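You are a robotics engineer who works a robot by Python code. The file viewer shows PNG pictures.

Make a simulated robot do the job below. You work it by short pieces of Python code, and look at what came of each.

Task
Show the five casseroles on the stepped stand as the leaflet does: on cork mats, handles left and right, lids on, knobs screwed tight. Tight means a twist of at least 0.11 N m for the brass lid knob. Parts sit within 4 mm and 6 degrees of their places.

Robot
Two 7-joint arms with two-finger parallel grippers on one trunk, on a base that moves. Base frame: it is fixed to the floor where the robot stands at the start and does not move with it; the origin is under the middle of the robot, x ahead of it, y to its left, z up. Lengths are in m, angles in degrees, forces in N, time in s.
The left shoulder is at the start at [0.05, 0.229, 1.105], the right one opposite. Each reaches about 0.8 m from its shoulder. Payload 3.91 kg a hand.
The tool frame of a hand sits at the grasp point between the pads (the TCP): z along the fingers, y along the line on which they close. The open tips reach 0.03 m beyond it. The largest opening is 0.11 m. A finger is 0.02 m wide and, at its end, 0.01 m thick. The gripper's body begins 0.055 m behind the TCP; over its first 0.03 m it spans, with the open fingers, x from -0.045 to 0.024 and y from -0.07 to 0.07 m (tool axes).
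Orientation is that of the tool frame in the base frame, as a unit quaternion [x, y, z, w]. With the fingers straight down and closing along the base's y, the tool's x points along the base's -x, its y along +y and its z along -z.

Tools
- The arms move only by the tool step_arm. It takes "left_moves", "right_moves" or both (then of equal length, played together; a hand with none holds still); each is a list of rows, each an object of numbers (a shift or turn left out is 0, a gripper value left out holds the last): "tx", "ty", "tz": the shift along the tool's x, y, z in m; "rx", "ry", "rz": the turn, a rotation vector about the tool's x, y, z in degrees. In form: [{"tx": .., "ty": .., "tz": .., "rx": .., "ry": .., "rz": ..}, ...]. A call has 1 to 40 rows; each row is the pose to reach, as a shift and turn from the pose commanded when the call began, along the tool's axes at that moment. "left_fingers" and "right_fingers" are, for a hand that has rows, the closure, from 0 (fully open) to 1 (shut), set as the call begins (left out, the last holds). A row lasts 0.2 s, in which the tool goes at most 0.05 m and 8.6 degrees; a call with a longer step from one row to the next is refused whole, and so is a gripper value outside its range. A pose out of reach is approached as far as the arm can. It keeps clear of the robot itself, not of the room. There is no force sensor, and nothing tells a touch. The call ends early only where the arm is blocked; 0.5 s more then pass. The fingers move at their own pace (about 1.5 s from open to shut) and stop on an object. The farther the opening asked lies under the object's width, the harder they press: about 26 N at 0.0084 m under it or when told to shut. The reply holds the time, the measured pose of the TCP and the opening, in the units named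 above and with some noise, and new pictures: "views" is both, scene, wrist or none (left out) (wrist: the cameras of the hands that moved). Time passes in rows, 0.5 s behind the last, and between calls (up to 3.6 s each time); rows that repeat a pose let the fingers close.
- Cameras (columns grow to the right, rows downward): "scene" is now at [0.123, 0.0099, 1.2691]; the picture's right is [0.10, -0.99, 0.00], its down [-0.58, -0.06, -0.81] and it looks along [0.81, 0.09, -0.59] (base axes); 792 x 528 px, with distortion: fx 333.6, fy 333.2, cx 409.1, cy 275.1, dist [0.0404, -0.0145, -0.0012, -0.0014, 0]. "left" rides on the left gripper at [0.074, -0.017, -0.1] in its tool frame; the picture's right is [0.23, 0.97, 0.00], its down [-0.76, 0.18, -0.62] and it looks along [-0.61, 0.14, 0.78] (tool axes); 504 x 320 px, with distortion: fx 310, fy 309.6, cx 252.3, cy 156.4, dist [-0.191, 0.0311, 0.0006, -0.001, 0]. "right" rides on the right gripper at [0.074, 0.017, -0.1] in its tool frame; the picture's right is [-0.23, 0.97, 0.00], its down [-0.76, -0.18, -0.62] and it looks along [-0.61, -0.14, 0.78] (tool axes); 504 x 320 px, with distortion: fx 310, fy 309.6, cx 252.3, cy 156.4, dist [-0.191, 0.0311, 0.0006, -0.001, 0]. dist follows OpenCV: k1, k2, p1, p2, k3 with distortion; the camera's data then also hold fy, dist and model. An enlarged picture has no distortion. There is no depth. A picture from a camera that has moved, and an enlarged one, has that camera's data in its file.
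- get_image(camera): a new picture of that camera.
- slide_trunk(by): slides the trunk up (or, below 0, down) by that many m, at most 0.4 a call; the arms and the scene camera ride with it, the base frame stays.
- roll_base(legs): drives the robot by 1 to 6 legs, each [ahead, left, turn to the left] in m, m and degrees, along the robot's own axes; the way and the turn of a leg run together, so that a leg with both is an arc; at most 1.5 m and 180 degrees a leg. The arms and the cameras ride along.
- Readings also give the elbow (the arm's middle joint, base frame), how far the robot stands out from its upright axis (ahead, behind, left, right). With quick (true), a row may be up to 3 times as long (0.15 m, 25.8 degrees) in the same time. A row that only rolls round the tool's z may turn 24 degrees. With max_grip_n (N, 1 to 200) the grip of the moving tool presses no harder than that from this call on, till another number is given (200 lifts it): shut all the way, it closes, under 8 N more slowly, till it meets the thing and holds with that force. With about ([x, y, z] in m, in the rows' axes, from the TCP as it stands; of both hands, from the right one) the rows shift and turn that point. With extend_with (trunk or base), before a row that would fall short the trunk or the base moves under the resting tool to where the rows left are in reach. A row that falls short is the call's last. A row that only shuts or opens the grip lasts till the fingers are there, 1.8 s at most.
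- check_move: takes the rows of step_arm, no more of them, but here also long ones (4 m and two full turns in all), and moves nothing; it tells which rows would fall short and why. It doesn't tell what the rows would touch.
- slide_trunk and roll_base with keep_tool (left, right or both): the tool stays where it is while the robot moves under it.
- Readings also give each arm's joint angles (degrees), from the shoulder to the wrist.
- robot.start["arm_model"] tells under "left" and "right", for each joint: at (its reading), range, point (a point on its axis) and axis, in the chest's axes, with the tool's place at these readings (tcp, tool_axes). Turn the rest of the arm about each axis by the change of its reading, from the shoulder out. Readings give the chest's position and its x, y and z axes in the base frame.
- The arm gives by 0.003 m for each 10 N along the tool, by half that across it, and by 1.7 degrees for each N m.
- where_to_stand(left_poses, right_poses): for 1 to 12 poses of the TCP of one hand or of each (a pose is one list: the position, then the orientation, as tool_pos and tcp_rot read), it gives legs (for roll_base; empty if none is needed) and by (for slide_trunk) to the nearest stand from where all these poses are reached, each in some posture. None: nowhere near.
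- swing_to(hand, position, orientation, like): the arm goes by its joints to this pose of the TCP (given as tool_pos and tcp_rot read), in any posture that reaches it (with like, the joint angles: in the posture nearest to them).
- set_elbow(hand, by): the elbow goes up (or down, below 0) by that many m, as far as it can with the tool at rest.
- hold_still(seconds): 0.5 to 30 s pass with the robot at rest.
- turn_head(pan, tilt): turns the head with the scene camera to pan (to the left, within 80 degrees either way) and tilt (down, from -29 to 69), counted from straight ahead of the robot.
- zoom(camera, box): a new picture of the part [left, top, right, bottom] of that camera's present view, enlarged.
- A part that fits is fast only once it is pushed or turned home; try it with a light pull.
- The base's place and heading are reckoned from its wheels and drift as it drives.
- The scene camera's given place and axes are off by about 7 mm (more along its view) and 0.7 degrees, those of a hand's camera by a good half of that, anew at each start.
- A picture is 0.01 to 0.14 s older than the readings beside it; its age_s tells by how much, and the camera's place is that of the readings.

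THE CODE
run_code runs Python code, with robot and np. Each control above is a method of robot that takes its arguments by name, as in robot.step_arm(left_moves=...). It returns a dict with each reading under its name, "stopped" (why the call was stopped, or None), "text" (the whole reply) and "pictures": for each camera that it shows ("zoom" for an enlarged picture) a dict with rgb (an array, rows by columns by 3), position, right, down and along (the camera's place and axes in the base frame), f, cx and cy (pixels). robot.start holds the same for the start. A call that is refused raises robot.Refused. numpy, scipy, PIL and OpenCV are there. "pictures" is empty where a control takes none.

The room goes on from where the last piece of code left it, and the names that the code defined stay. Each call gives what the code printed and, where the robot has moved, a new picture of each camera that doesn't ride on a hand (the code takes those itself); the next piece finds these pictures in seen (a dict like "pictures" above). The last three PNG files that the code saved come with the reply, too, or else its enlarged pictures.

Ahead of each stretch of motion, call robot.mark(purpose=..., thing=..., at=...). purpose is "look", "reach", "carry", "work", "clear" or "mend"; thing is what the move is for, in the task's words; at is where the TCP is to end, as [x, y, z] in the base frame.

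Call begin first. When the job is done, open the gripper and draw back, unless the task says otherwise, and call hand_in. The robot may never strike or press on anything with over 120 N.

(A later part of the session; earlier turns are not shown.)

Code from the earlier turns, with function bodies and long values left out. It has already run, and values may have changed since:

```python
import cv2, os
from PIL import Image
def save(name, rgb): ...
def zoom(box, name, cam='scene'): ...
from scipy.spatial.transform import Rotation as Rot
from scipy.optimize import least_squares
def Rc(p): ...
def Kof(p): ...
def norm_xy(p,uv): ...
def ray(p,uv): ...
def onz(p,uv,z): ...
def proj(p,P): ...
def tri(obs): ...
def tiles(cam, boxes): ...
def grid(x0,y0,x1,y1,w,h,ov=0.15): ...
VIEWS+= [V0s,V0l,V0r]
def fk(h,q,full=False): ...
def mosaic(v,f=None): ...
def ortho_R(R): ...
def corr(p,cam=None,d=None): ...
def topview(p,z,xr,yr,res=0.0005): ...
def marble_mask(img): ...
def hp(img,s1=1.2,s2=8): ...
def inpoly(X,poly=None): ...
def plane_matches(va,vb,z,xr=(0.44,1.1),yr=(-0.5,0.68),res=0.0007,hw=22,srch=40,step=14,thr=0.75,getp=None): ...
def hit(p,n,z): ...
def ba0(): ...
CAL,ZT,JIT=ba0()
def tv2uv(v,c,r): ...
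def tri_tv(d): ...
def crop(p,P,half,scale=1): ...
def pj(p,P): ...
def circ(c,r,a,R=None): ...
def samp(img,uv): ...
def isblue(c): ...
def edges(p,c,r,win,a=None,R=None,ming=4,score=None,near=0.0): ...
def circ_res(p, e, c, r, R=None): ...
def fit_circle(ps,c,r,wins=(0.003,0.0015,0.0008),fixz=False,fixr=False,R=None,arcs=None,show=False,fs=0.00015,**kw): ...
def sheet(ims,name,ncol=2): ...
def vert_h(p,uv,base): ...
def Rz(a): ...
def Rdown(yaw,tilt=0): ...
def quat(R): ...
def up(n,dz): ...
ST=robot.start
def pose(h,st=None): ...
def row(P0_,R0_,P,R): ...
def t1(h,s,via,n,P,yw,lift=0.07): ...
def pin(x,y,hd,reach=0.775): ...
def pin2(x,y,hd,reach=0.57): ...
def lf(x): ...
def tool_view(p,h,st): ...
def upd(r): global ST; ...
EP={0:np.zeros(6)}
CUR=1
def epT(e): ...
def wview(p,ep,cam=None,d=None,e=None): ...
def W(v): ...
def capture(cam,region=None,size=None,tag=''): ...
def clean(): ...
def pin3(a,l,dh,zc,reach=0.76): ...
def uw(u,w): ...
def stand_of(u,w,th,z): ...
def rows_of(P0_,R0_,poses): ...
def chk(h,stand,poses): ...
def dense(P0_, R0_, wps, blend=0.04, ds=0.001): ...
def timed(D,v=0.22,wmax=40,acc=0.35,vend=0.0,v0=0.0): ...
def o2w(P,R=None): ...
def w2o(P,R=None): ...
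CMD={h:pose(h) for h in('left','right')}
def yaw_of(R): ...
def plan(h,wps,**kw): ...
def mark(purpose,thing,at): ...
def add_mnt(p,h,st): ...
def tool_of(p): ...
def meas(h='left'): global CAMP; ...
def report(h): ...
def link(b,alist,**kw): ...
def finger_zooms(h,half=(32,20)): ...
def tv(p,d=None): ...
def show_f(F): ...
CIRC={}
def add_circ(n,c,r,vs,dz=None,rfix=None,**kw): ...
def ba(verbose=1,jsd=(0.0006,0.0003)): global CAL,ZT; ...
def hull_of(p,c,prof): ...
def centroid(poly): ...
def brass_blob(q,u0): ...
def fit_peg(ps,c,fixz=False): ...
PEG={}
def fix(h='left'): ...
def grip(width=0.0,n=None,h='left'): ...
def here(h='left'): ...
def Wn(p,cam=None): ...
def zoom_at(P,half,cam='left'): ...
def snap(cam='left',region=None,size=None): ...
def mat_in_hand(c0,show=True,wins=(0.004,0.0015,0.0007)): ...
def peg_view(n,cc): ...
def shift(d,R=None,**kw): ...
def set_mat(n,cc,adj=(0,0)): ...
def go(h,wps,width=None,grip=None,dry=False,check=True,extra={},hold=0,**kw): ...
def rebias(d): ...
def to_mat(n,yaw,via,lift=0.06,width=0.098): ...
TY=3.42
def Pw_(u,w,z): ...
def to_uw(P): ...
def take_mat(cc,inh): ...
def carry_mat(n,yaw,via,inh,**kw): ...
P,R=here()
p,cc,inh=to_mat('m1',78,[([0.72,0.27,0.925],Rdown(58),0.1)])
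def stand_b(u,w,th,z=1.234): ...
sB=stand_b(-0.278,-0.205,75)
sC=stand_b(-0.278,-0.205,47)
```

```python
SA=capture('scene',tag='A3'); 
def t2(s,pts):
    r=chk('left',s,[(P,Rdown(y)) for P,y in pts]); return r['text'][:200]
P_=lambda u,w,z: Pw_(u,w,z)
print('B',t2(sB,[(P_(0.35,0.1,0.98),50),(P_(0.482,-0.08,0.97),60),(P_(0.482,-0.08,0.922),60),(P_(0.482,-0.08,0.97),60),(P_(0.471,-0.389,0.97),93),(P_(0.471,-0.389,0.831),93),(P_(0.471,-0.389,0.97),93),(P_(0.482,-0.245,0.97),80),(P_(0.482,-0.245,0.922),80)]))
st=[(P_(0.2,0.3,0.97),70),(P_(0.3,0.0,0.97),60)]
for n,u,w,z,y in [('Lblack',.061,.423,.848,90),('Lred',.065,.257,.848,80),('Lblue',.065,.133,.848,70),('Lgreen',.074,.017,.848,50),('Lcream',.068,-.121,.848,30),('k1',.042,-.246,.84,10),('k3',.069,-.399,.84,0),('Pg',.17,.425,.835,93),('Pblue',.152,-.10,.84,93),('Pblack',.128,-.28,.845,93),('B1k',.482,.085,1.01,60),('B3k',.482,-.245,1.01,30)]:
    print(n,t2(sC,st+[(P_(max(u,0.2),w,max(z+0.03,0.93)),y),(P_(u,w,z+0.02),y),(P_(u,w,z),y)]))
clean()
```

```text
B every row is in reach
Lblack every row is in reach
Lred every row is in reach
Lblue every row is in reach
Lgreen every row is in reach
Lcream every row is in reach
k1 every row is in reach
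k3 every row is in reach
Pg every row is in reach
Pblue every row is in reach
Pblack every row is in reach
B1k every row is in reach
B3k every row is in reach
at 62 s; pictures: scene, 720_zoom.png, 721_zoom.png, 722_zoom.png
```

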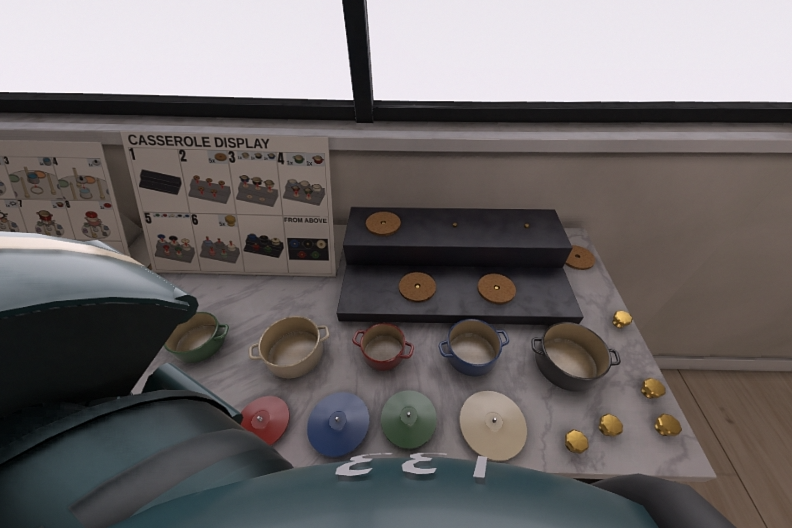

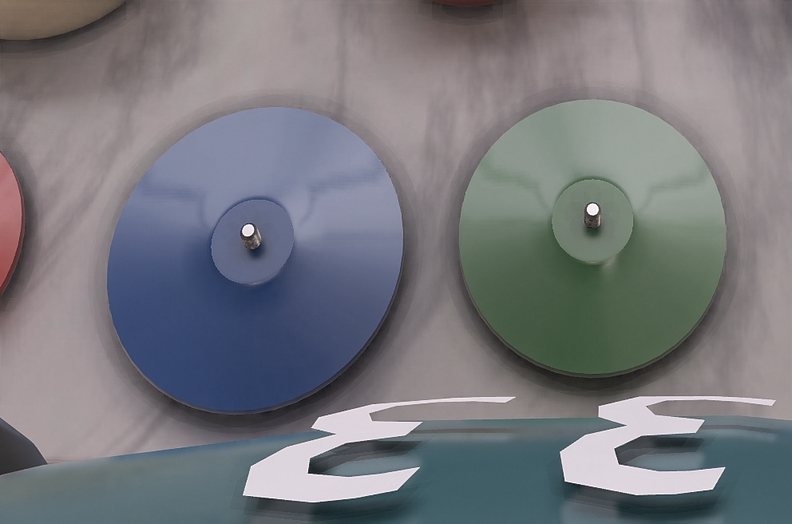

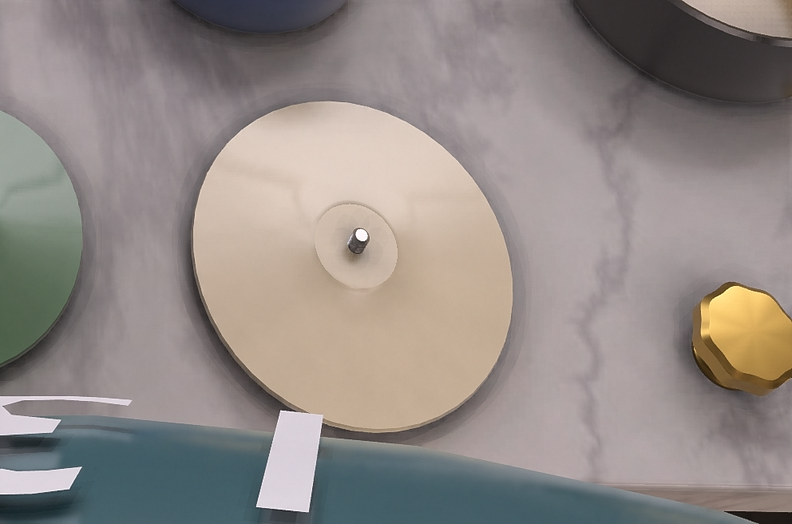

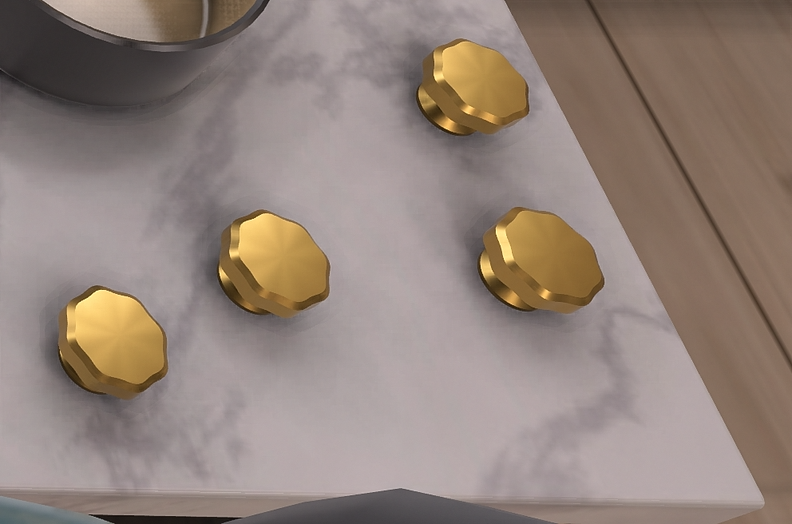

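```python
def take_mat(cc,inh):
    P,R=here(); d=R@(inh-[0,0.0004,0.0240])
    shift(d,v=0.06,acc=0.2)
    p,cc,inh=mat_in_hand(cc)
    assert abs(inh[0])<0.004 and abs(inh[1])<0.006 and 0.022<inh[2]<0.0262,inh
    grip(0.0,10); p,cc,inh=mat_in_hand(cc)
    assert 0.071<ST['left_gripper_width']<0.082
    return cc,inh
cc,inh=take_mat(cc,inh)
mark('carry','cork mat',PEG['B2']+[0,0,0.032])
shift([0,0,0.13])
def base_now():
    cp=np.array(ST['chest position']); x,y,h=ST['robot x, y, heading']; return o2w(np.array([x,y,0.8]))[:2],h+np.degrees(EP[CUR][2])
b,hd=base_now(); print(b,hd)
d=Rz(-hd)@np.r_[np.array(sB[:2])-b,0]; print(d,sB[2]-hd)
upd(robot.turn_head(pan=58,tilt=48))
r=upd(robot.roll_base(legs=[[float(d[0]),float(d[1]),0],[0,0,float(sB[2]-hd)]])); print(r['text'])
EP[2]=EP[1].copy(); CUR=2; fix()
VIEWS.append(capture('left',tag='B0',size=(168,107))); VIEWS.append(capture('scene',tag='B0',region=(330,170,720,480)))
clean(); save('a.png',VIEWS[-2]['m']['rgb'][::2,::2])
```

```text
t 62.8 world [0.5363 0.5629 0.8328] yaw 78.16 meas-cmd mm [-0.1 -1.1  1.6] deg [ 0.08 -0.11  0.16] w 0.097 
   q [81.9, 129.7, -132.4, 93.4, -86.1, 41.1, -115.9] elbow [0.3483, 0.4987, 1.2442] chest z 1.2327 
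mat [0.5355 0.5635 0.8083] [(120, 112)] in tool mm [-0.3  1.  24.5] hole [-0.2  0.9 24.5] 0.0062 [(120, 117)]
t 64.4 world [0.5363 0.5629 0.8328] yaw 78.16 meas-cmd mm [-0.1 -1.1  1.6] deg [ 0.09 -0.1   0.16] w 0.0782 
   q [81.9, 129.7, -132.4, 93.4, -86.1, 41.1, -115.9] elbow [0.3483, 0.4987, 1.2442] chest z 1.2327 
mat [0.5359 0.5633 0.8087] [(120, 105)] in tool mm [-0.2  0.5 24.1] hole [-0.1  0.5 24.1] 0.0062 [(120, 120)]
t 66.3 world [0.537  0.563  0.9621] yaw 78.04 meas-cmd mm [ 0.6 -1.1  0.9] deg [ 0.08 -0.09  0.04] w 0.0782 
   q [68.9, 142.1, -107.5, 105.2, -80.0, 56.6, -118.3] elbow [0.2979, 0.4724, 1.3144] chest z 1.2363 
[0.2555 0.0105] -26.068982872866716
[ 0.0822 -0.2178  0.    ] -45.511017127133286
t: 72.1
left_tool_pos: [0.8242, -0.0159, 0.9625]
left_tcp_rot: [-0.295, 0.956, 0.0, 0.0]
left_gripper_width: 0.0782
left_joint angles: [68.8, 142.0, -107.5, 105.1, -80.0, 56.6, -118.3]
left_elbow: [0.5915, 0.0827, 1.3136]
right_tool_pos: [0.1763, -0.637, 1.3007]
right_tcp_rot: [0.574, 0.819, 0.001, 0.0]
right_gripper_width: 0.1099
right_joint angles: [120.2, 46.5, -78.7, 104.3, -59.0, 115.1, -113.0]
right_elbow: [-0.0885, -0.6053, 1.3539]
trunk travel left (down, up): [-0.455, 0.048]
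robot x, y, heading: [0.2414, -0.225, -69.9]
stands out: [0.41, 0.295, 0.67, 0.507]
chest position: [0.2406, -0.2252, 1.2355]
chest axes: [[0.3426, -0.9395, 0.0], [0.9395, 0.3426, 0.0001], [0.0, -0.0001, 1.0]]
head pan, tilt: [57.9, 48.0]
at 72 s; pictures: scene, a.png
```

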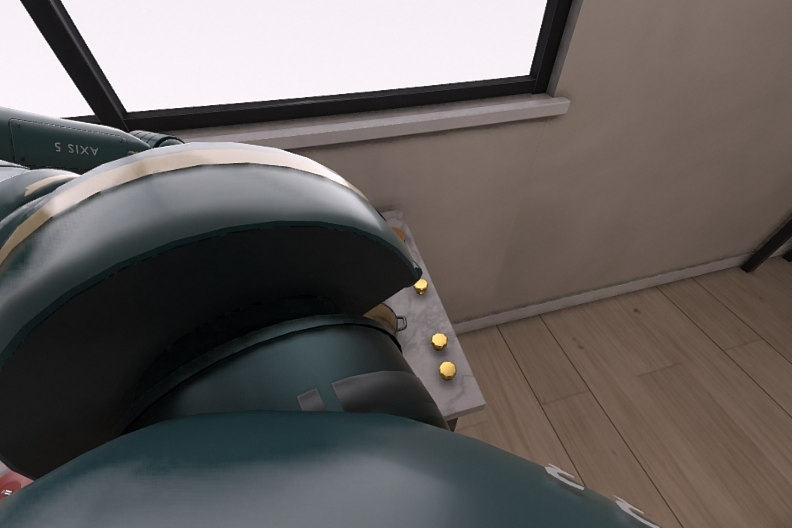

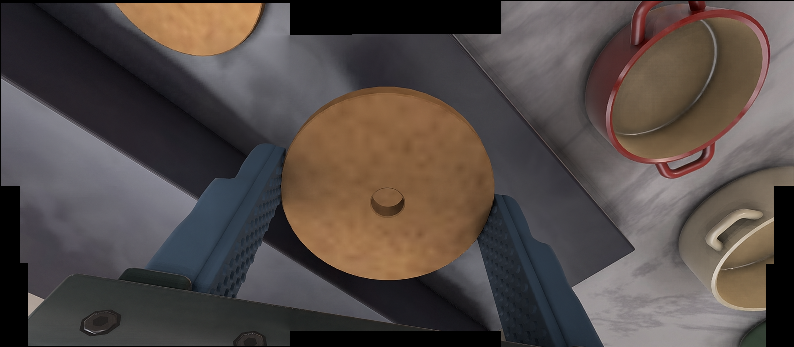

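```python
REF=[0,1,2,4,6,7]
def localize(idx,srch=40,hw=18,step=10,ref=REF,circs=()):
    for it,sr in enumerate((srch,10)):
        Ms=[]
        for b in idx:
            for a in ref:
                M=plane_matches(VIEWS[a],VIEWS[b],ZT,srch=sr,hw=hw,step=step,getp=W,thr=0.8)
                if len(M): Ms.append((b,M,hit(W(VIEWS[a]),M[:,:2],ZT)))
        def res(x,sep=False):
            e=np.r_[0,0,x[0],x[1],x[2],0]; r=[]; jit=dict(zip(idx,x[3:].reshape(-1,6)))
            for b,M,X in Ms:
                v=VIEWS[b]; p=wview({k:v['m'][k] for k in('position','right','down','along')},None,d=CAL[v['cam']]+jit[b],e=e)
                d=(hit(p,M[:,2:4],ZT)-X)[:,:2]/(0.0004 if it else 0.002); n=np.linalg.norm(d,axis=1,keepdims=True)
                if sep: print((b,len(M),round(float(np.median(n))*0.4,2)),end=' ')
                r.append((d*np.sqrt(np.log1p(n**2)/np.maximum(n**2,1e-12))).ravel()*0.5)
            r.append((x[3:].reshape(-1,6)/np.r_[[0.001]*3,[0.0006]*3]).ravel())
            return np.concatenate(r)
        s=least_squares(res,np.r_[EP[CUR][2:5],np.zeros(6*len(idx))],x_scale=0.001)
        EP[CUR]=np.r_[0,0,s.x[:3],0]
        for b,j in zip(idx,s.x[3:].reshape(-1,6)): VIEWS[b]['jit']=j
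    res(s.x,True); sd=np.sqrt(np.diag(np.linalg.inv(s.jac.T@s.jac)))
    print('\nyaw',np.degrees(s.x[0]).round(3),'xy mm',(s.x[1:3]*1000).round(1),'sd',np.degrees(sd[0]).round(3),(sd[1:3]*1000).round(1),'jit',(s.x[3:]*1000).round(1))
nB=len(VIEWS)
localize([nB-2,nB-1])
print(here()[0], base_now(), to_uw(np.r_[base_now()[0],0]))
pw=W(VIEWS[nB-2])
print('red now',fit_circle([pw],[0.696,0.081,0.838],0.042,fixr=True)); print('red map',fit_circle([W(VIEWS[i]) for i in(0,1,4)],[0.696,0.081,0.838],0.042,fixr=True))
clean()
```

```text
(9, 3, 0.55) (9, 69, 0.16) (9, 9, 0.25) (9, 69, 0.17) (9, 116, 0.14) (10, 81, 0.13) (10, 110, 0.1) (10, 84, 0.15) (10, 139, 0.15) 
yaw -1.118 xy mm [-1.  -7.9] sd 0.048 [0.5 0.6] jit [-0.2 -0.3  0.3 -0.2  0.3  0.1  0.2  0.1 -0.7  0.2 -0.  -0.5]
[ 0.8235 -0.0261  0.9619] (array([ 0.2361, -0.2239]), np.float64(-71.0183739150211)) [-0.2758 -0.2078  0.    ]
red now (array([0.6959, 0.0825, 0.8376]), np.float64(0.042), [(118, 109)])
red map (array([0.6963, 0.0822, 0.838 ]), np.float64(0.042), [(118, 102), (118, 102), (117, 106)])
at 72 s; pictures: none, as the robot has not moved
```

```python
R=Rdown(50); T=PEG['B2']+[0,0,0.019]-R@inh
go('left',[(T+[0,0,0.032],R,0.03),(T,R)])
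P,R=here(); p,cc,inh=mat_in_hand(P+R@inh); print((cc-PEG['B2'])*1000); z=peg_view('B2',cc)
```

```text
t 74.8 world [ 0.9865 -0.0522  0.9329] yaw 49.86 meas-cmd mm [ 1.2 -0.7  0.3] deg [-0.02 -0.07 -0.14] w 0.0782 
   q [76.5, 111.6, -112.4, 60.2, -66.3, 63.0, -117.3] elbow [0.7155, -0.002, 1.2525] chest z 1.2358 
mat [ 0.9863 -0.0517  0.9086] [(120, 108)] in tool mm [-0.2  0.5 24.3] hole [-0.2  0.5 24.3] 0.0062 [(120, 119)]
[ 1.281  -0.612  19.1387]
at 75 s; pictures: scene, a.png, b.png, c.png
```

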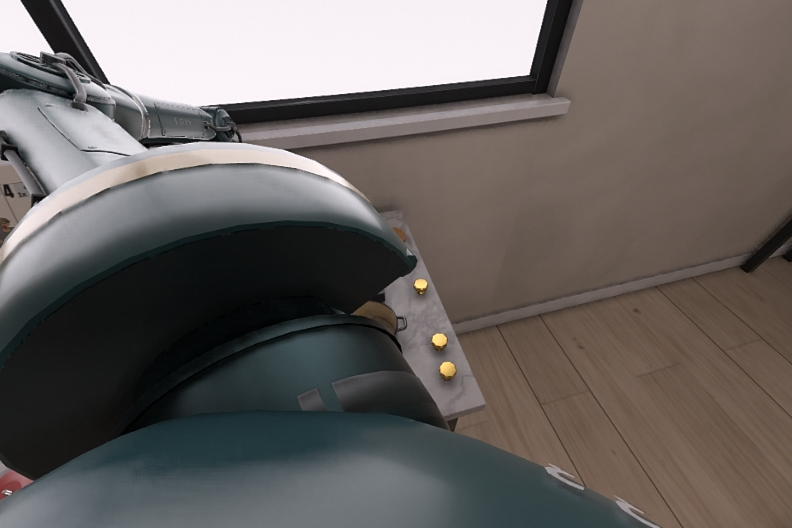

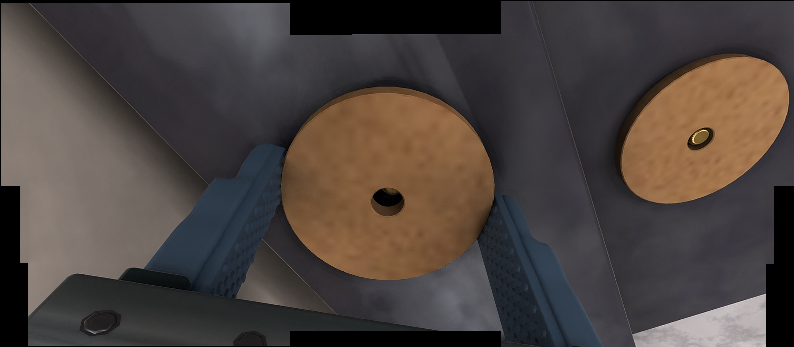

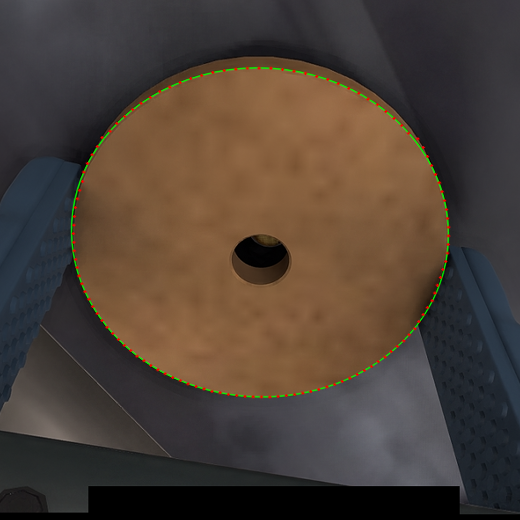

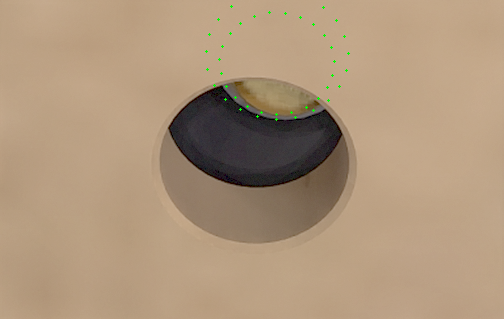

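```python
cc=set_mat('B2',cc,adj=(-0.0003,0.0002))
assert abs(cc[2]-0.898)<0.0018
save('d.png',np.asarray(Image.open('c.png'))); D_=np.asarray(Image.open('c.png')).copy()
c=CIRC['m5']['c']; print(to_uw(c)); P,R=o2w(*CMD['left']); T=np.r_[c[:2],ZT+0.055]
mark('reach','cork mat',np.r_[c[:2],ZT+0.032])
go('left',[(P+[0,0,0.045],R,0.03),(np.r_[c[:2],0.965],Rdown(93),0.025),(T,Rdown(93))],width=0.098,hold=2)
p,cc,inh=mat_in_hand(c); save('c.png',D_)
```

```text
t 75.8 world [ 0.9851 -0.0512  0.9226] yaw 49.97 meas-cmd mm [ 1.4 -0.5  1.1] deg [-0.06 -0.18 -0.03] w 0.0782 
   q [77.5, 110.8, -115.3, 59.4, -64.9, 61.2, -118.0] elbow [0.7207, -0.0025, 1.2496] chest z 1.2358 
mat [ 0.9849 -0.0507  0.8983] [(119, 108)] in tool mm [-0.2  0.5 24.3] hole [-0.2  0.5 24.3] 0.0062 [(120, 119)]
top above step 0.0083 off peg [-0.1  0.4]
[ 0.4716 -0.3897  0.8069]
t 80.0 world [ 0.9932 -0.3618  0.8552] yaw 93.00 meas-cmd mm [ 0.3 -1.   1.1] deg [ 0.16 -0.08  0.  ] w 0.0983 
   q [60.1, 70.8, -90.8, 43.4, -74.7, 63.1, -47.0] elbow [0.7752, -0.1912, 1.1722] chest z 1.2337 
mat [ 0.9921 -0.3617  0.8078] [(120, 100)] in tool mm [-0.1  1.2 47.3] hole [ 0.1  1.3 47.3] 0.0062 [(120, 118)]
at 80 s; pictures: scene, a.png, b.png, c.png
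```

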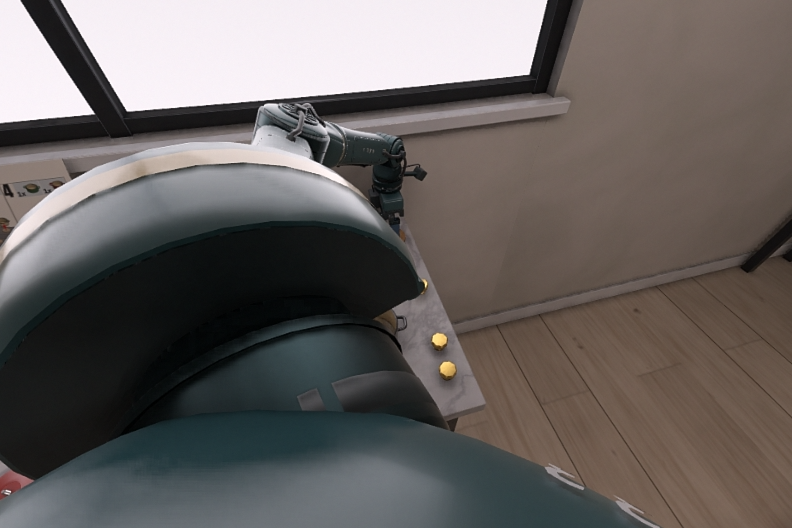

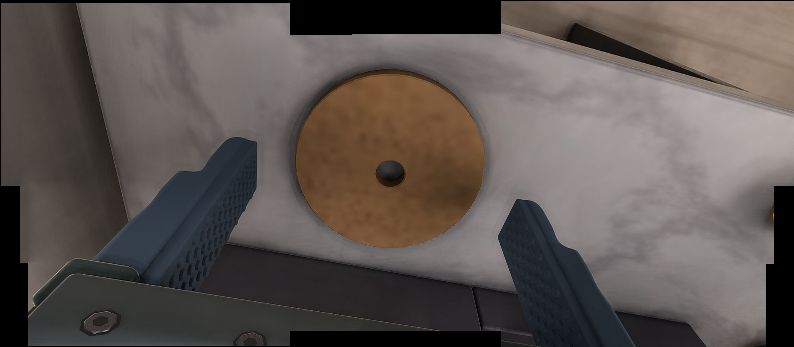

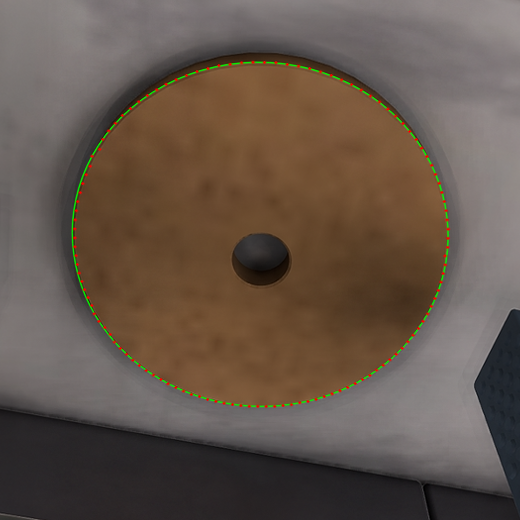

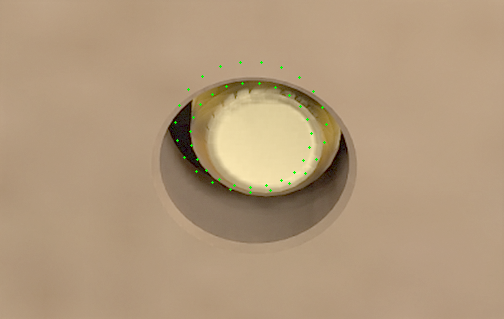

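```python
cc,inh=take_mat(cc,inh)
P,R0_=o2w(*CMD['left']); R=Rdown(90); T=PEG['B3']+[0,0,0.019]-R@inh
mark('carry','cork mat',T-[0,0,0.011])
go('left',[(np.r_[P[:2],0.965],R0_,0.03),(np.r_[T[:2],0.965],R,0.028),(T,R)])
P,R=here(); p,cc,inh=mat_in_hand(P+R@inh); print((cc-PEG['B3'])*1000); z=peg_view('B3',cc)
```

```text
t 81.1 world [ 0.9926 -0.3623  0.8308] yaw 92.90 meas-cmd mm [ 0.5 -1.3  0.1] deg [ 0.1  -0.05 -0.1 ] w 0.0983 
   q [56.8, 67.5, -90.4, 38.8, -72.4, 61.1, -49.3] elbow [0.7742, -0.2049, 1.1583] chest z 1.2337 
mat [ 0.9926 -0.3616  0.8069] [(120, 107)] in tool mm [-0.6 -0.  23.9] hole [-0.5  0.  23.9] 0.0062 [(120, 110)]
t 82.7 world [ 0.9931 -0.3604  0.8303] yaw 92.96 meas-cmd mm [ 0.9  0.5 -0.4] deg [ 0.1  -0.12 -0.04] w 0.0795 
   q [56.8, 67.6, -90.3, 38.9, -72.4, 61.0, -49.3] elbow [0.7764, -0.2031, 1.1631] chest z 1.2337 
mat [ 0.9927 -0.3604  0.8069] [(120, 106)] in tool mm [ 0.1  0.5 23.4] hole [ 0.2  0.5 23.4] 0.0062 [(120, 117)]
t 85.4 world [ 0.9968 -0.2157  0.9327] yaw 90.39 meas-cmd mm [1.3 0.2 0.9] deg [0.19 0.26 0.39] w 0.0795 
   q [63.4, 96.9, -93.1, 63.2, -72.7, 65.7, -56.2] elbow [0.7586, -0.0729, 1.2446] chest z 1.2337 
mat [ 0.9961 -0.2157  0.9094] [(120, 106)] in tool mm [ 0.1  0.6 23.3] hole [ 0.2  0.5 23.3] 0.0062 [(120, 120)]
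[ 1.1732  0.3191 19.9672]
at 85 s; pictures: scene, a.png, b.png, c.png
```

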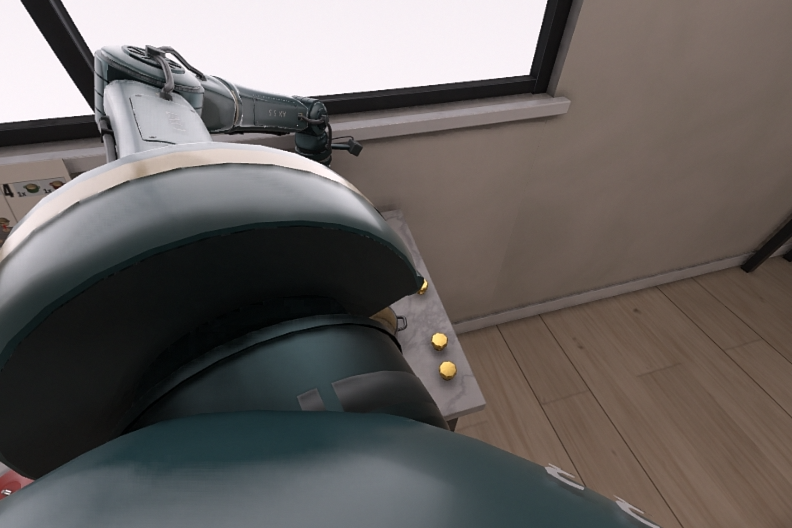

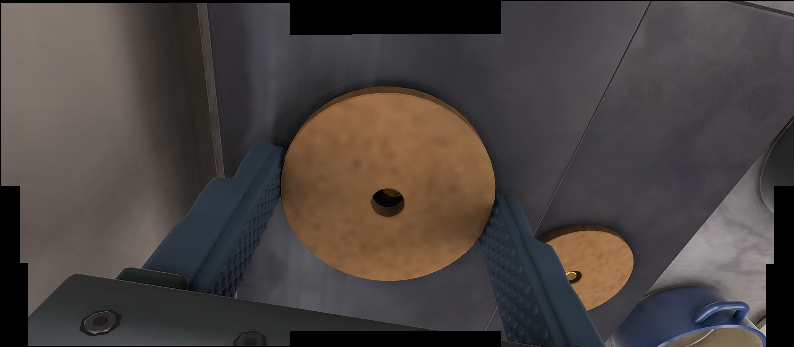

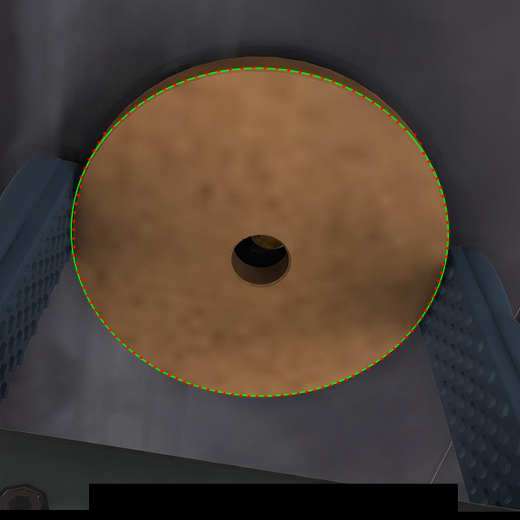

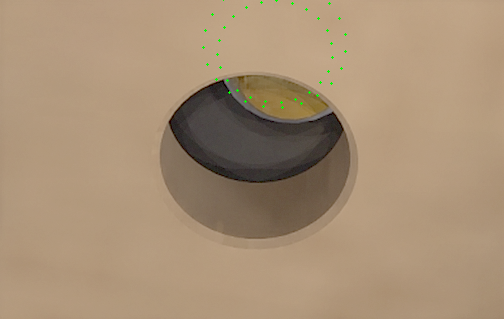

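```python
cc=set_mat('B3',cc,adj=(-0.001,0.0006))
```

```text
t 86.5 world [ 0.9936 -0.2156  0.9193] yaw 90.33 meas-cmd mm [ 0.3 -0.  -0.6] deg [0.11 0.1  0.33] w 0.0795 
   q [62.3, 96.3, -94.6, 63.2, -71.4, 63.3, -56.3] elbow [0.7583, -0.079, 1.2389] chest z 1.2338 
mat [ 0.993  -0.2157  0.8959] [(120, 111)] in tool mm [ 0.1  0.6 23.4] hole [ 0.1  0.5 23.4] 0.0062 [(115, 115)]
top above step 0.0059 off peg [-1.9  0.4]
at 87 s; pictures: scene, a.png, b.png, c.png
```

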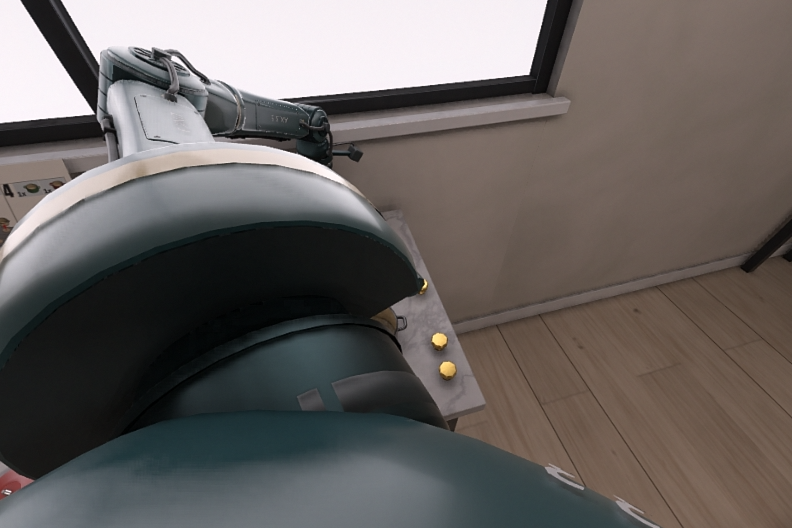

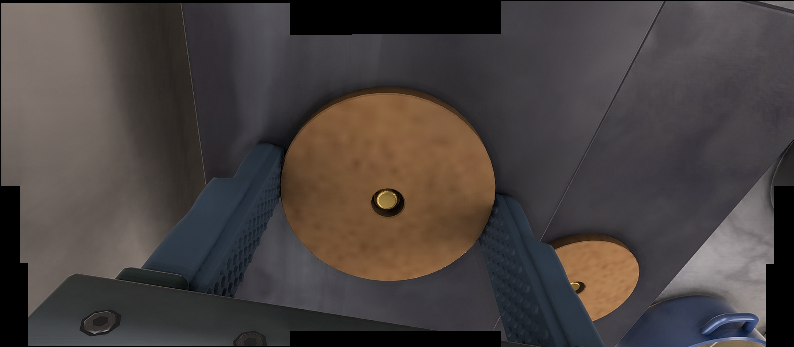

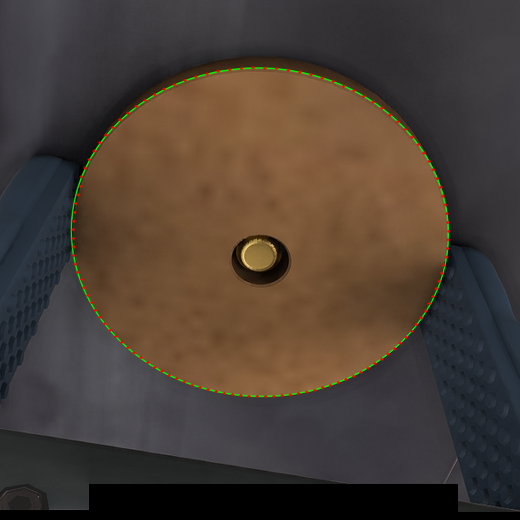

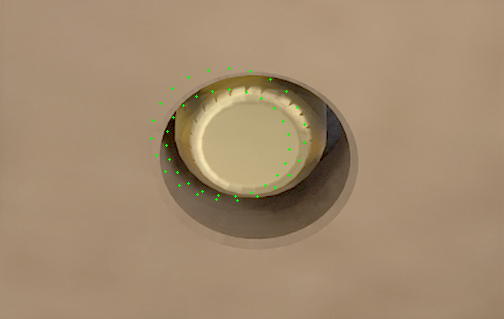

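```python
POT={}; ims=[]
for n,vs,c0,r0 in [('blue',[0,2,4,6],[0.707,-0.088,0.846],0.050),('black',[0,2,4,6],[0.701,-0.268,0.853],0.058),('cream',[0,1,4],[0.680,0.249,0.849],0.054),('red',[0,1,4],[0.696,0.082,0.838],0.042),('green',[0,7,8],[0.690,0.4416,0.842],0.046)]:
    ps=[W(VIEWS[i]) for i in vs]
    ci,ri,info=fit_circle(ps,c0,r0-0.003,wins=(0.0012,0.0008,0.0005))
    co,ro,info2=fit_circle(ps,ci,r0,wins=(0.001,0.0006))
    print(n,'inner',ci,round(ri,4),info,'\n   outer',co,round(ro,4),info2,'H',round(co[2]-ZT,4))
    POT[n]=dict(c=(ci+co)/2,r=r0)
    row_=[]
    for i in vs[1:]:
        c=POT[n]['c']; row_.append(topview(W(VIEWS[i]),c[2]-0.007,(c[0]-0.04,c[0]+0.04),(c[1]-0.09,c[1]+0.09),0.0004)[0][:200,:450])
    ims.append(np.hstack(row_))
clean(); sheet(ims,'a.png',1)
```

```text
blue inner [ 0.7064 -0.0875  0.8459] 0.0465 [(120, 112), (118, 103), (120, 120), (70, 65)] 
   outer [ 0.7064 -0.0875  0.846 ] 0.05 [(111, 93), (104, 84), (120, 111), (66, 61)] H 0.047
black inner [ 0.7006 -0.2671  0.8533] 0.0561 [(110, 46), (88, 48), (105, 55), (106, 54)] 
   outer [ 0.7001 -0.2654  0.8533] 0.0578 [(99, 71), (59, 52), (107, 75), (79, 58)] H 0.0543
cream inner [0.6809 0.2499 0.8489] 0.0522 [(113, 62), (112, 58), (113, 64)] 
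   outer [0.6811 0.2517 0.8492] 0.0539 [(120, 106), (117, 99), (115, 85)] H 0.0501
red inner [0.6964 0.0823 0.8378] 0.0385 [(116, 102), (117, 111), (119, 114)] 
   outer [0.6963 0.0822 0.838 ] 0.042 [(118, 102), (118, 102), (118, 106)] H 0.039
green inner [0.6898 0.4413 0.8422] 0.0425 [(115, 97), (113, 91), (55, 15)] 
   outer [0.6898 0.4413 0.8422] 0.046 [(115, 104), (113, 98), (71, 18)] H 0.0432
at 87 s; pictures: a.png
```

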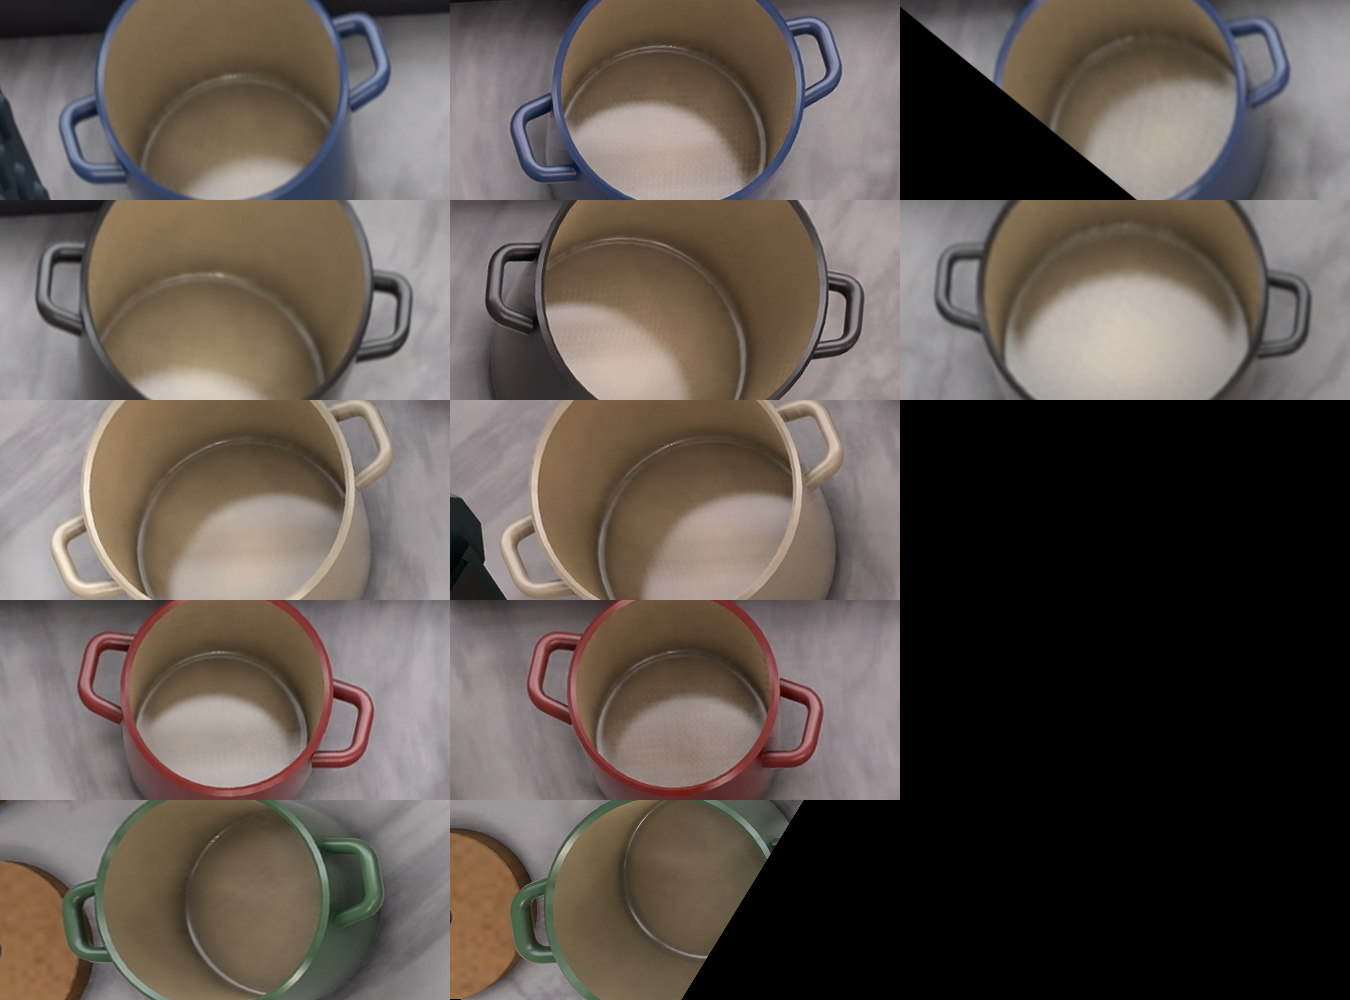

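```python
for n,vs in [('black',[0,2,4,6]),('cream',[0,1,4])]:
    ps=[W(VIEWS[i]) for i in vs]; c0={'black':[0.7001,-0.2654,0.8533],'cream':[0.6811,0.2517,0.8492]}[n]
    ci,ri,info=fit_circle(ps,c0,POT[n]['r']-0.0035,wins=(0.001,0.0006)); print(n,ci,ri,info); POT[n]['c']=ci
for n,a,H,pg in [('blue',15.3,0.047,'B1'),('black',-4.8,0.0543,'B2'),('cream',21.0,0.050,'B3'),('red',-11.9,0.039,'F1'),('green',8.8,0.043,'F2')]: POT[n].update(a=a,H=H,peg=pg)
b,hd=base_now(); turn=sC[2]-hd; print(turn)
tgt=np.r_[POT['blue']['c'][:2],0.935]; pre=np.r_[b,0]+Rz(-turn)@(tgt-np.r_[b,0])
P,R=o2w(*CMD['left'])
mark('reach','blue casserole',np.r_[tgt[:2],0.845])
go('left',[(P+[0,0,0.04],R,0.03),(pre,Rdown(65-turn))],width=0.11,hold=2)
r=upd(robot.roll_base(legs=[[0,0,float(turn)]])); print(r['stopped'],r['robot x, y, heading'])
EP[3]=EP[2].copy(); CUR=3; fix()
VIEWS.append(capture('left',tag='C0',size=(168,107))); VIEWS.append(capture('scene',tag='C0',region=(330,170,720,480)))
nC=len(VIEWS); localize([nC-2,nC-1]); print(here()[0],yaw_of(here()[1]),base_now())
clean(); save('a.png',VIEWS[-2]['m']['rgb'][::2,::2])
```

```text
black [ 0.7005 -0.2654  0.853 ] 0.05455548375317407 [(118, 103), (93, 83), (114, 110), (97, 69)]
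cream [0.6813 0.2518 0.849 ] 0.05045210451192425 [(120, 120), (120, 111), (114, 105)]
27.338373915021094
t 90.2 world [ 0.7169 -0.318   0.935 ] yaw 37.64 meas-cmd mm [0.4 0.8 0. ] deg [ 0.03  0.04 -0.02] w 0.11 
   q [60.5, 103.9, -89.4, 129.4, -103.2, 64.1, -42.9] elbow [0.745, -0.044, 1.2582] chest z 1.2334 
None [0.2427, -0.2257, -43.1]
(11, 19, 0.4) (11, 11, 0.22) (11, 12, 0.37) (12, 239, 0.19) (12, 55, 0.28) (12, 256, 0.22) (12, 276, 0.18) (12, 303, 0.19) 
yaw -0.709 xy mm [-1.8 -5.5] sd 0.055 [0.5 0.6] jit [ 0.3 -0.1 -0.2 -0.2 -0.5  0.   0.2 -0.3 -0.1 -0.4 -0.1 -0.1]
[ 0.7083 -0.0885  0.9354] 64.78778518860751 (array([ 0.2381, -0.2256]), np.float64(-43.80906115041884))
at 92 s; pictures: scene, a.png
```

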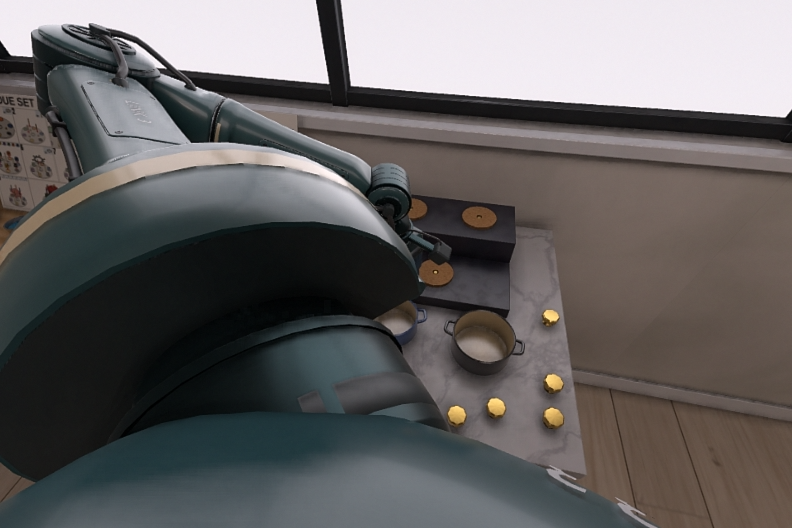

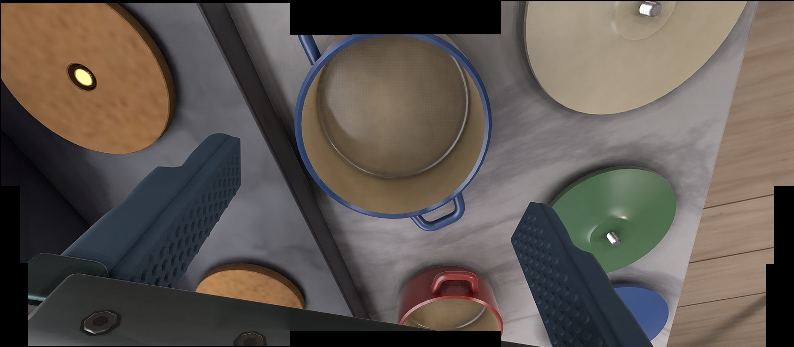

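```python
def tiltR(t): return Rot.from_rotvec([t[0],t[1],0]).as_matrix()
def gradimg(p,s):
    f=cv2.GaussianBlur(p['rgb'].astype(np.float32),(0,0),s); gx=cv2.Sobel(f,cv2.CV_32F,1,0)/8; gy=cv2.Sobel(f,cv2.CV_32F,0,1)/8
    g=np.sqrt((gx**2+gy**2).sum(2))
    if 'mask' in p: g*=cv2.erode(p['mask'].astype(np.uint8),np.ones((int(6*s)+3,)*2,np.uint8))
    return np.minimum(g,np.percentile(g,99))
def coarse(p,c,rings,rng=0.004,dz=0.0,R=None,step=0.0005):
    g=gradimg(p,1.5); a=np.linspace(0,2*np.pi,90,endpoint=False); R=np.eye(3) if R is None else R
    base=np.vstack([circ(R@[0,0,h],r,a,R) for r,h in rings]); best=(-1,None)
    xs=np.arange(-rng,rng+1e-9,step)
    for z_ in (np.arange(-dz,dz+1e-9,0.001) if dz else [0]):
        O=np.array([[x,y,z_] for x in xs for y in xs])+c
        u=pj(p,(O[:,None]+base[None]).reshape(-1,3)).reshape(len(O),-1,2)
        s=np.concatenate([samp(g,u[i:i+20000]).mean(1) for i in range(0,len(O),20000)]); k=s.argmax()
        if s[k]>best[0]: best=(s[k],O[k])
    return best[1]
def fit_rings(ps,c,rings,t0=(0,0),tilt=False,fixz=False,wins=(0.0012,0.0007,0.0004),tsd=None):
    x=np.r_[c,t0].astype(float); free=np.array([1,1,not fixz,tilt,tilt],bool)
    for win in wins:
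        R=tiltR(x[3:]); E=[[edges(p,x[:3]+R@[0,0,h],r,win,R=R,ming=3) for r,h in rings] for p in ps]
        def f(y):
            xx=x.copy(); xx[free]=y; R=tiltR(xx[3:])
            return np.concatenate([circ_res(p,e,xx[:3]+R@[0,0,h],r,R) for p,Ep in zip(ps,E) for e,(r,h) in zip(Ep,rings) if len(e)])
        s=least_squares(f,x[free],loss='cauchy',f_scale=max(0.0001,win/8),x_scale=0.001); x[free]=s.x
    n=(len(s.fun),int((np.abs(s.fun)<0.0002).sum()))
    return x[:3],x[3:],n
def handle_pts(c,R,r,a):
    out=[]
    for s in (0,180):
        Q=np.array([[0.0165,np.sqrt(r*r-0.0165**2)],[0.0125,r+0.0135],[-0.0125,r+0.0135],[-0.0165,np.sqrt(r*r-0.0165**2)]])
        out.append(c+np.c_[Q,np.full(4,-0.007)]@Rz(a+s).T@R.T)
    return out
def draw(p,c,t,rings,half,extra=(),scale=2.4):
    q=crop(p,c,half,scale); im=q['rgb'].copy(); R=tiltR(t)
    for r,h in rings:
        for u in pj(q,circ(c+R@[0,0,h],r,np.linspace(0,6.283,72),R)): cv2.circle(im,tuple(np.round(u*16).astype(int).tolist()),14,(255,0,255),-1,cv2.LINE_AA,4)
    for L in extra: cv2.polylines(im,[np.round(pj(q,L)*16).astype(np.int32)],False,(255,255,0),1,cv2.LINE_AA,4)
    return im
def see_pot(n,c0=None,t0=(0,0),tilt=False,a=None,rng=0.004,dz=0.002,p=None):
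    O=POT[n]; p=p or snap(); rings=[(O['r'],0),(O['r']-0.0035,0)]
    c=coarse(p,O['c'] if c0 is None else np.asarray(c0),rings,rng,dz,tiltR(t0))
    c,t,k=fit_rings([p],c,rings,t0,tilt); P,R=here()
    print(n,c,'tilt',np.degrees(t).round(2),k,'in tool mm',(R.T@(c-P)*1000).round(1))
    clean(); save('a.png',p['rgb'][::2,::2]); save('b.png',draw(p,c,t,rings,O['r']+0.03,handle_pts(c,tiltR(t),O['r'],O['a'] if a is None else a)))
    return p,c,t,R.T@(c-P)
p,c,t,inh=see_pot('blue')
```

```text
blue [ 0.7062 -0.0869  0.8461] tilt [0. 0.] (214, 211) in tool mm [-0.6  2.6 89.3]
at 92 s; pictures: a.png, b.png
```

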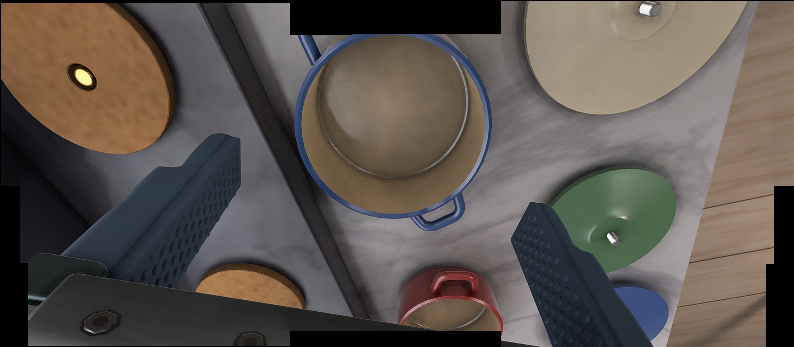

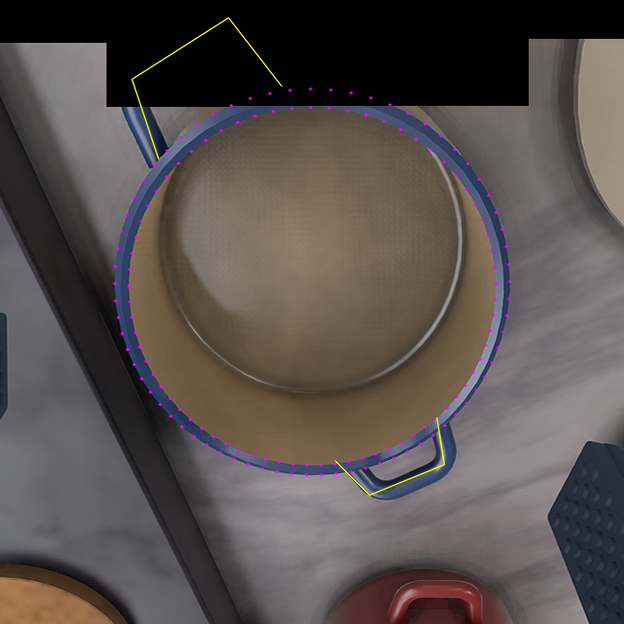

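```python
from scipy.optimize import minimize
HS=np.array([0.0165,0.0125,0.0145,-0.006,0.003])
def handle_pts(c,R,r,a,hs=None):
    b,tp,re,z,_=HS if hs is None else hs; out=[]
    for s in (0,180):
        Q=np.array([[b,np.sqrt(r*r-b*b)],[tp,r+re],[-tp,r+re],[-b,np.sqrt(r*r-b*b)]])
        out.append(c+np.c_[Q,np.full(4,z)]@Rz(a+s).T@R.T)
    return out
def handle_score(p,g,c,R,r,a,hs):
    pts=[]
    for L in handle_pts(c,R,r,a,hs):
        for i,(t0,t1) in enumerate(((0.3,0.85),(0.15,0.85),(0.15,0.7))):
            A,B=L[i],L[i+1]; X=A+np.linspace(t0,t1,8)[:,None]*(B-A); n=np.cross(B-A,X-p['position']); n/=np.linalg.norm(n,axis=1,keepdims=True)
            pts+= [X+n*hs[4],X-n*hs[4]]
    return samp(g,pj(p,np.vstack(pts))[None])[0].mean()
def sub(p,c,half):
    q=crop(p,c,half,3); m=cv2.warpAffine(p['mask'].astype(np.uint8),np.array([[q['f']/p['f'],0,q['cx']-q['f']/p['f']*p['cx']],[0,q['f']/p['f'],q['cy']-q['f']/p['f']*p['cy']]]),q['rgb'].shape[:2][::-1]) if 'mask' in p else None
    if m is not None: q['mask']=m>0
    return q,gradimg(q,2.0)
HV={n:[sub(W(VIEWS[i]),POT[n]['c'],0.1) for i in vs] for n,vs in [('blue',[0,2,4,6,11]),('black',[0,2,4,6,12]),('cream',[0,1,4]),('red',[0,1,4,9]),('green',[0,7])]}
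def tot(x): return -sum(handle_score(q,g,POT[n]['c'],np.eye(3),POT[n]['r'],x[5+i],x[:5]/1000) for i,n in enumerate(POT) for q,g in HV[n])
best=None
for z0 in (-5,-7):
  for re in (13,15):
    s=minimize(tot,np.r_[16.5,12.5,re,z0,3,[POT[n]['a'] for n in POT]],method='Powell',bounds=[(14,20),(10,16),(11,18),(-10,-3),(2,4)]+[(POT[n]['a']-4,POT[n]['a']+4) for n in POT],options=dict(xtol=0.02,ftol=1e-4))
    print(s.x.round(2),round(s.fun,1))
    if best is None or s.fun<best.fun: best=s
HS=best.x[:5]/1000
for i,n in enumerate(POT): POT[n]['a']=best.x[5+i]
clean(); sheet([draw(HV[n][k][0],POT[n]['c'],(0,0),[(POT[n]['r'],0)],0.085,handle_pts(POT[n]['c'],np.eye(3),POT[n]['r'],POT[n]['a']),1.6) for n,k in [('blue',2),('blue',4),('black',3),('cream',1),('red',1),('green',1)]],'a.png',3)
```

```text
[ 17.01  12.54  13.93  -6.06   2.91  17.48  -4.14  23.42 -10.89   8.07] -192.8
[ 15.29  11.37  13.94  -6.67   3.02  17.35  -5.28  23.37 -12.45   9.09] -240.6
[ 15.42  11.3   13.99  -6.69   3.03  17.23  -5.27  23.39 -12.47   9.08] -240.7
[ 15.35  11.32  13.96  -6.7    3.03  17.25  -5.28  23.4  -12.45   9.05] -240.7
at 92 s; pictures: a.png
```

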